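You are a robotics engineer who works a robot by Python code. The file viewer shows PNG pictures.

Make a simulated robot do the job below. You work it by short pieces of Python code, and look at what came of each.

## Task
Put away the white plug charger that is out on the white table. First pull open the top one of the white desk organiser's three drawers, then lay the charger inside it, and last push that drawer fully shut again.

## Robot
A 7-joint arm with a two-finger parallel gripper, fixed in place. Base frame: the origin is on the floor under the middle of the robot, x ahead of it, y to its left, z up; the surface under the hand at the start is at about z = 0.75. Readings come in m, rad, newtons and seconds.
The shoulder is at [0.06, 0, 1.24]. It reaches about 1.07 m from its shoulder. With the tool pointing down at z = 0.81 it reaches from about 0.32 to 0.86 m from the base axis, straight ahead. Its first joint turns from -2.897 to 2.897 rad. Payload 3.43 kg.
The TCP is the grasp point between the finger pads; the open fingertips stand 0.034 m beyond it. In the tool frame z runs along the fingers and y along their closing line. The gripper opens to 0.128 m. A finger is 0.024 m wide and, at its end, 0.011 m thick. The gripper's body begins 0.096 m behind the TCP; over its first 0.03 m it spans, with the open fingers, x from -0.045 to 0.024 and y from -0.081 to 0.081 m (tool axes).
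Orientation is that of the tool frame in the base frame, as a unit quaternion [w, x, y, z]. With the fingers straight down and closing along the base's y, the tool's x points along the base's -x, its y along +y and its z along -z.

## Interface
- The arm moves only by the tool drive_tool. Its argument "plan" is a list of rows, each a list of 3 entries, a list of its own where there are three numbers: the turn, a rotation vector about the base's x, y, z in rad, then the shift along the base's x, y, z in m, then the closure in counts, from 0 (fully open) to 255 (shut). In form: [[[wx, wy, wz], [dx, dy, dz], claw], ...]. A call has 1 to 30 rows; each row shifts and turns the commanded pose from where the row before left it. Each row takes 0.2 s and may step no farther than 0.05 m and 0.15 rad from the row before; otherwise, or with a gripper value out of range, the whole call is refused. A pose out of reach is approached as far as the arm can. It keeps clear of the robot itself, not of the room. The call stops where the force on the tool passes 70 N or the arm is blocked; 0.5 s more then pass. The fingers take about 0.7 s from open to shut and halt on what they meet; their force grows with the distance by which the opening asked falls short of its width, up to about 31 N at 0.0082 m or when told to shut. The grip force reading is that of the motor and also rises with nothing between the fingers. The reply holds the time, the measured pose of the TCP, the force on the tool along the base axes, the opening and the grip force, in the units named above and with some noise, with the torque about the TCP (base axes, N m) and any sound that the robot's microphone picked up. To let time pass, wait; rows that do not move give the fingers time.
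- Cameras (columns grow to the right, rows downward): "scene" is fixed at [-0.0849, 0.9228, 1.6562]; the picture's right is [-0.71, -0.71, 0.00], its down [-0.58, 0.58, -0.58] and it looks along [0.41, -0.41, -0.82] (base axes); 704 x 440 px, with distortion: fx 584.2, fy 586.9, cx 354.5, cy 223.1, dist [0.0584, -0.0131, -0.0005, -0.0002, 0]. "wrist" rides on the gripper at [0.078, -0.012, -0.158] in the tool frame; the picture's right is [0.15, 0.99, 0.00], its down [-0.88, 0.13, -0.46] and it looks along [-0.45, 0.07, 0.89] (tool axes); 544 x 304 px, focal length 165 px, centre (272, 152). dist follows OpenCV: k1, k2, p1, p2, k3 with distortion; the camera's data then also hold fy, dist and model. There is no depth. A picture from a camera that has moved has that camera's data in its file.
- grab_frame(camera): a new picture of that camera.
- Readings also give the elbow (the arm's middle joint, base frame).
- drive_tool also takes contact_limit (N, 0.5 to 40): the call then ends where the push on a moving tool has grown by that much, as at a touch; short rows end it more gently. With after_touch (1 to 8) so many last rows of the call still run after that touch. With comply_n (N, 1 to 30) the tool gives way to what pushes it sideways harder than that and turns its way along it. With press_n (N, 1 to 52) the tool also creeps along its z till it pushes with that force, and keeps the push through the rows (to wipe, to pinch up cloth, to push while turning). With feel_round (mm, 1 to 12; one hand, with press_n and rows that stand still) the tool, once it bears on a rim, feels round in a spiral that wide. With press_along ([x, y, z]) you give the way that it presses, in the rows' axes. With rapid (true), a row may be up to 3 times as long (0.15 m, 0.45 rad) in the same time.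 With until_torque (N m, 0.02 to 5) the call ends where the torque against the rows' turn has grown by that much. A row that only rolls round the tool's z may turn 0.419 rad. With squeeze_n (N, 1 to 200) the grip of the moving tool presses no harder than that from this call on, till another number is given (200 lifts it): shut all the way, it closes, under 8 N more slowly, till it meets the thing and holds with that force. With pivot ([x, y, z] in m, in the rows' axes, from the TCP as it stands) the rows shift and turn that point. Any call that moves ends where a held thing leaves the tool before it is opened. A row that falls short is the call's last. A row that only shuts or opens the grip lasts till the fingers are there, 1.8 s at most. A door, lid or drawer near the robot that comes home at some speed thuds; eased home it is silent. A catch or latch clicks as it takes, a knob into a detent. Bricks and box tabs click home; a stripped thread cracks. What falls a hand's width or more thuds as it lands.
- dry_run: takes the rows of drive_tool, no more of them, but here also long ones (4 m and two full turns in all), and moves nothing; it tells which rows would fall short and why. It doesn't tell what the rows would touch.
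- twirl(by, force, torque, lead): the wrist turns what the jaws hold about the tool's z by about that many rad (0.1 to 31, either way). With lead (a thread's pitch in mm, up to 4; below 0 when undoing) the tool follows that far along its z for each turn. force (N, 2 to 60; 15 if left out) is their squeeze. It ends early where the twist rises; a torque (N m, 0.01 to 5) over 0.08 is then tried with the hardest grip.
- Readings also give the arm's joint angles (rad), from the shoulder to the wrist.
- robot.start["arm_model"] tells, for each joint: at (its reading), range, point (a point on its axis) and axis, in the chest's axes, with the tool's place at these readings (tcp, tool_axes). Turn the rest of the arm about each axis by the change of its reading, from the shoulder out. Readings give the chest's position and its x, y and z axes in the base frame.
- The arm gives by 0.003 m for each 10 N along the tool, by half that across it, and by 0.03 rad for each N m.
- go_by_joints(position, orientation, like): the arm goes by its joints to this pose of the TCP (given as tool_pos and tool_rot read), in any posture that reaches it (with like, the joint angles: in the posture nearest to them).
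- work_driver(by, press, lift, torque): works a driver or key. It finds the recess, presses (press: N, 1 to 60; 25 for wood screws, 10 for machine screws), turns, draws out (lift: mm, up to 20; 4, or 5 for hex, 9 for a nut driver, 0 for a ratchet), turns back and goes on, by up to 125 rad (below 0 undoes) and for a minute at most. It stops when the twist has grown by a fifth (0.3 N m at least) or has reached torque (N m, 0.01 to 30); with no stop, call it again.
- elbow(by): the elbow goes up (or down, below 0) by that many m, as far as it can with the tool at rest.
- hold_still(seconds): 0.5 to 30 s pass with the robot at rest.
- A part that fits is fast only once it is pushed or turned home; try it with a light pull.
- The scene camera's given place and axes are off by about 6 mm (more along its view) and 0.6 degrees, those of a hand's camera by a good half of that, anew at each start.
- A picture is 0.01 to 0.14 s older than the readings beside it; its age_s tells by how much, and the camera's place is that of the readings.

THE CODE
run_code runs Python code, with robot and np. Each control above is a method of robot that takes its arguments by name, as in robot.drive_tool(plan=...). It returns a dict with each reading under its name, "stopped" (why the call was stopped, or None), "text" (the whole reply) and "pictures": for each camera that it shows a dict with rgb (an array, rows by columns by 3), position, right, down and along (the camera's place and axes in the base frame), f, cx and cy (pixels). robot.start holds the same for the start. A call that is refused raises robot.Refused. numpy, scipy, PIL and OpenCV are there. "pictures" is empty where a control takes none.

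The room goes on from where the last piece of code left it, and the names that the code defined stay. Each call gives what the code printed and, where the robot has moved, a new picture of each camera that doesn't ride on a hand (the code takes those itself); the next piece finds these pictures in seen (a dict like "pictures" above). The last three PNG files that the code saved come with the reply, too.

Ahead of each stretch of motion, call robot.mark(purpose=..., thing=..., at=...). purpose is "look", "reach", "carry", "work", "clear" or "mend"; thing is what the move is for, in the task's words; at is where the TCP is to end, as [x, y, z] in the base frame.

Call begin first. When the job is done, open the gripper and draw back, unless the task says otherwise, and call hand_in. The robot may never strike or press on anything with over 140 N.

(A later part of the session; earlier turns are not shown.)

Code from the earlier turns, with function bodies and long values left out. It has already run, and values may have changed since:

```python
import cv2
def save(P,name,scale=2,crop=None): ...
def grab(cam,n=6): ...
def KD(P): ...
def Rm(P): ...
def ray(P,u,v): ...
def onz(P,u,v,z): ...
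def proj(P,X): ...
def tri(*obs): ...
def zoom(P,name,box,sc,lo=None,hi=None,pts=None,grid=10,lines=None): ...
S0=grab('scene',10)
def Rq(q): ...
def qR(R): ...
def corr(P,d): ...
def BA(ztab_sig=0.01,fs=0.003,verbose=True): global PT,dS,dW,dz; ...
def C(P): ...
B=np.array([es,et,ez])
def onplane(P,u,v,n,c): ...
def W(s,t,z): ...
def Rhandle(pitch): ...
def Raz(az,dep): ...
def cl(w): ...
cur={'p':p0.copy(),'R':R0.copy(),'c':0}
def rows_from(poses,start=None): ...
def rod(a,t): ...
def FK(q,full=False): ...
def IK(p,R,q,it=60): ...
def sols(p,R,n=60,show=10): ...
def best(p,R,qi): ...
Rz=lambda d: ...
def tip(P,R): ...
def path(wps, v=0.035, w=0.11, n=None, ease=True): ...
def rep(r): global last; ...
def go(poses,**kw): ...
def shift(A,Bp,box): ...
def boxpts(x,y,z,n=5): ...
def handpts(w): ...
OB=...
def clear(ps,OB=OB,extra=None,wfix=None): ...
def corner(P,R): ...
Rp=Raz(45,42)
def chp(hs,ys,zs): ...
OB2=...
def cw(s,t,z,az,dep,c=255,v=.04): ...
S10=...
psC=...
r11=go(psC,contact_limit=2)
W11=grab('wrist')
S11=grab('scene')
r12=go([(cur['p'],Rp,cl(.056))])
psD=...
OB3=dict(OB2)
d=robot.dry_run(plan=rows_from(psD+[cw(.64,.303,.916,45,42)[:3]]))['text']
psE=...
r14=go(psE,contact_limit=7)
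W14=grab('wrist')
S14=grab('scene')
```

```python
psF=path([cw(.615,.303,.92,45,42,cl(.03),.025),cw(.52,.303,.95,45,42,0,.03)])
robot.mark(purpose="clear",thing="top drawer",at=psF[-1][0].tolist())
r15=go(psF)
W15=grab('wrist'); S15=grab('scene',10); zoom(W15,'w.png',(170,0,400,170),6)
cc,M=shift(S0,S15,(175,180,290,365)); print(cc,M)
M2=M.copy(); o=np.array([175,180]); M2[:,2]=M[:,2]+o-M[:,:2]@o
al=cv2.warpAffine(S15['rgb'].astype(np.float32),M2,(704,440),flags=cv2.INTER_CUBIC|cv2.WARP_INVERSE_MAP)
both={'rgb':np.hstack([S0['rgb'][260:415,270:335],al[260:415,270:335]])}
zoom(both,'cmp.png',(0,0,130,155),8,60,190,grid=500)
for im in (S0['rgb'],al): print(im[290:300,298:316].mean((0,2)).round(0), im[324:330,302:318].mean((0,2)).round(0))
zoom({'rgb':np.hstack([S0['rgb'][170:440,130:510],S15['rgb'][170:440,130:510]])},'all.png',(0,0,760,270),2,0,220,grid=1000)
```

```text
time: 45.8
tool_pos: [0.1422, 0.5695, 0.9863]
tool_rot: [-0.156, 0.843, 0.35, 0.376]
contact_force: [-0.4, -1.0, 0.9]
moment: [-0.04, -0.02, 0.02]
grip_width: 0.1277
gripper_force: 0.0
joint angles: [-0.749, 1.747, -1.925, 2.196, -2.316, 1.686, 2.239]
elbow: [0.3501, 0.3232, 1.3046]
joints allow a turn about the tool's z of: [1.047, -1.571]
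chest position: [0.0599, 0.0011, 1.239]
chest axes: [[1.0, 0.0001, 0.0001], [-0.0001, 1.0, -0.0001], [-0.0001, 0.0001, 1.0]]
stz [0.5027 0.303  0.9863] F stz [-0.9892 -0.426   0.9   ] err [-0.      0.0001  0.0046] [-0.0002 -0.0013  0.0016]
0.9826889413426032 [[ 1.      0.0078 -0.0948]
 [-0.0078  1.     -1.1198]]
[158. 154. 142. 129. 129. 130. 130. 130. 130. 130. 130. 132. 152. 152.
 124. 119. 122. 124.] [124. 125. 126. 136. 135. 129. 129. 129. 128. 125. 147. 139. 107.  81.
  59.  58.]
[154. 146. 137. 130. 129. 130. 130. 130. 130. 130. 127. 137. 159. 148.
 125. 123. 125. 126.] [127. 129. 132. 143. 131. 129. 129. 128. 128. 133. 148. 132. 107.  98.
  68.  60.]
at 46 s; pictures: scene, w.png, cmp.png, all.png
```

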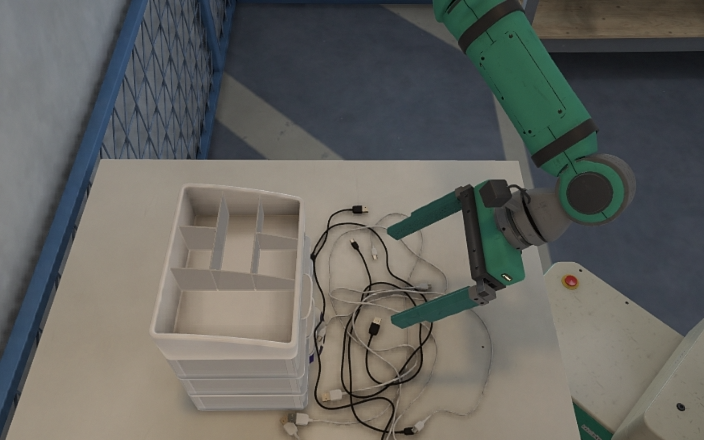

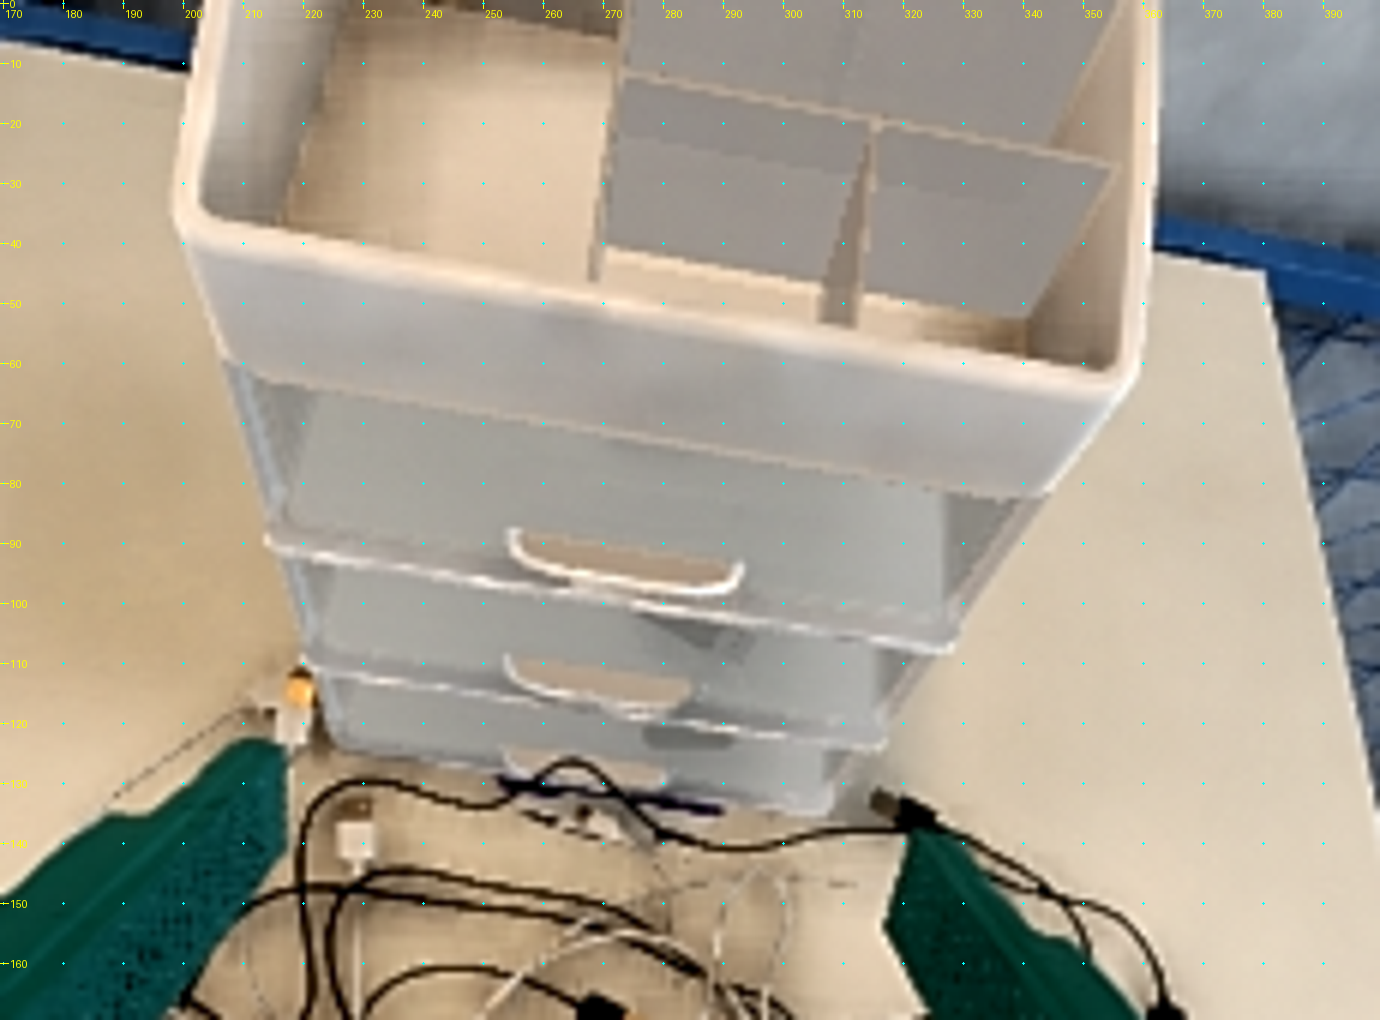

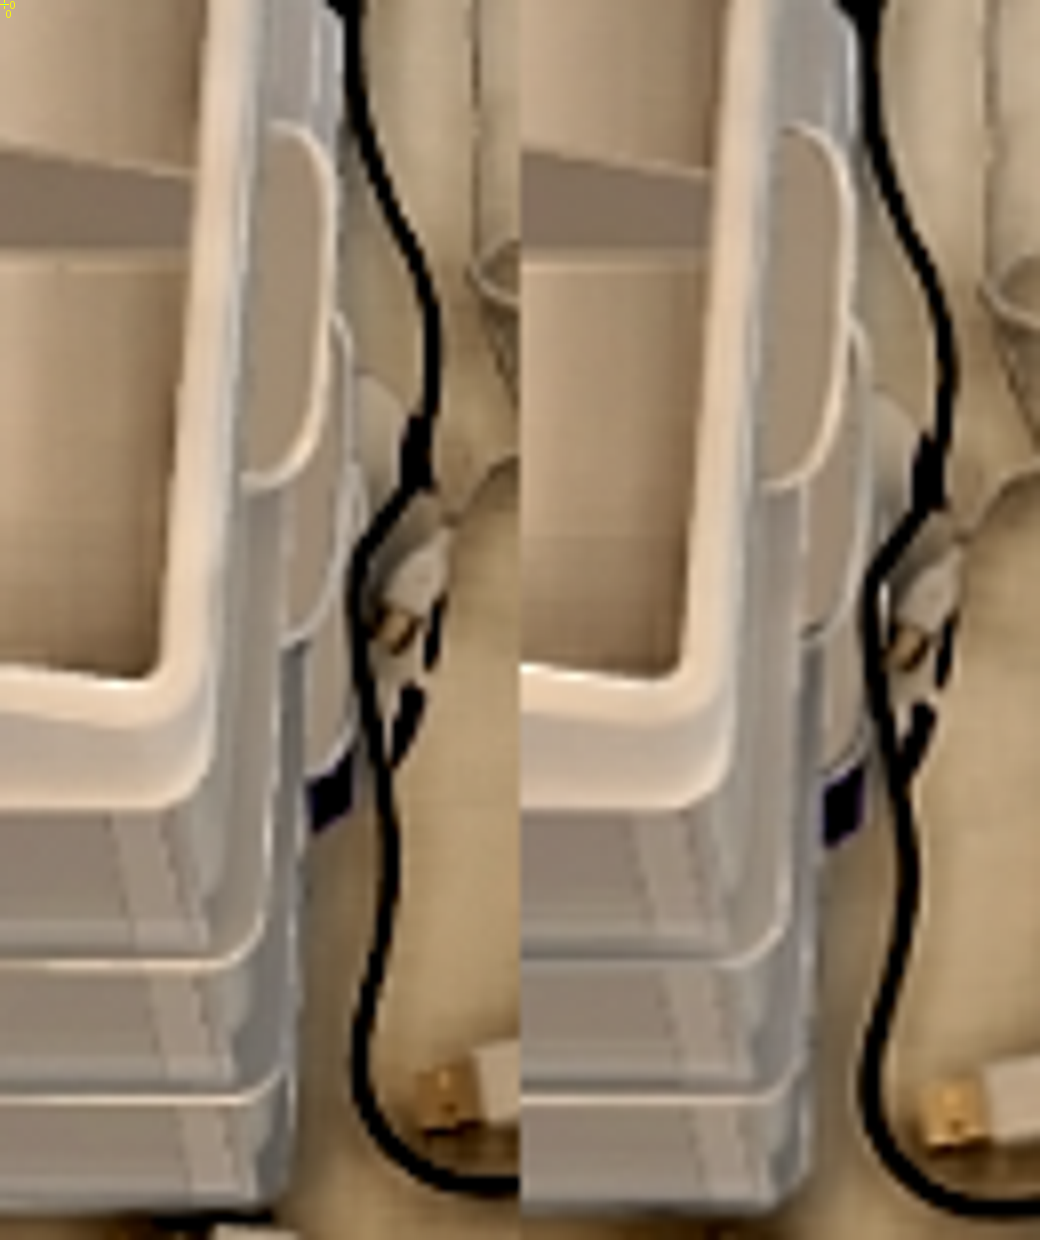

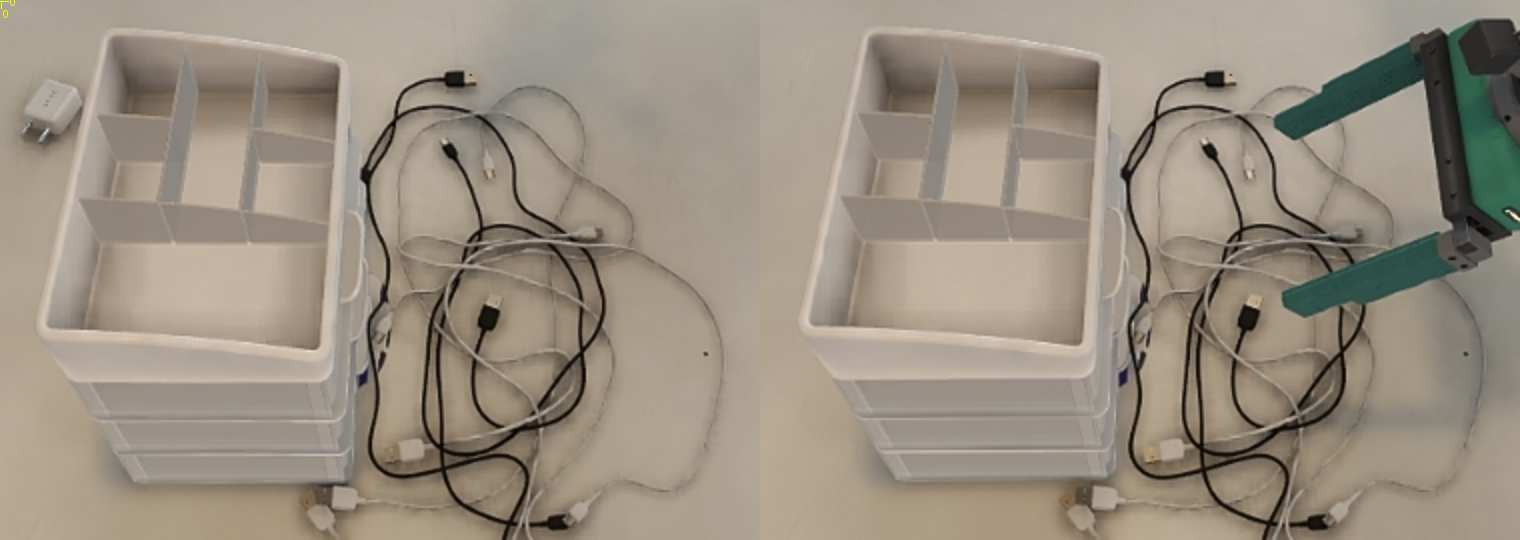

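Request:
hand_in()

```text
Handed in.
```

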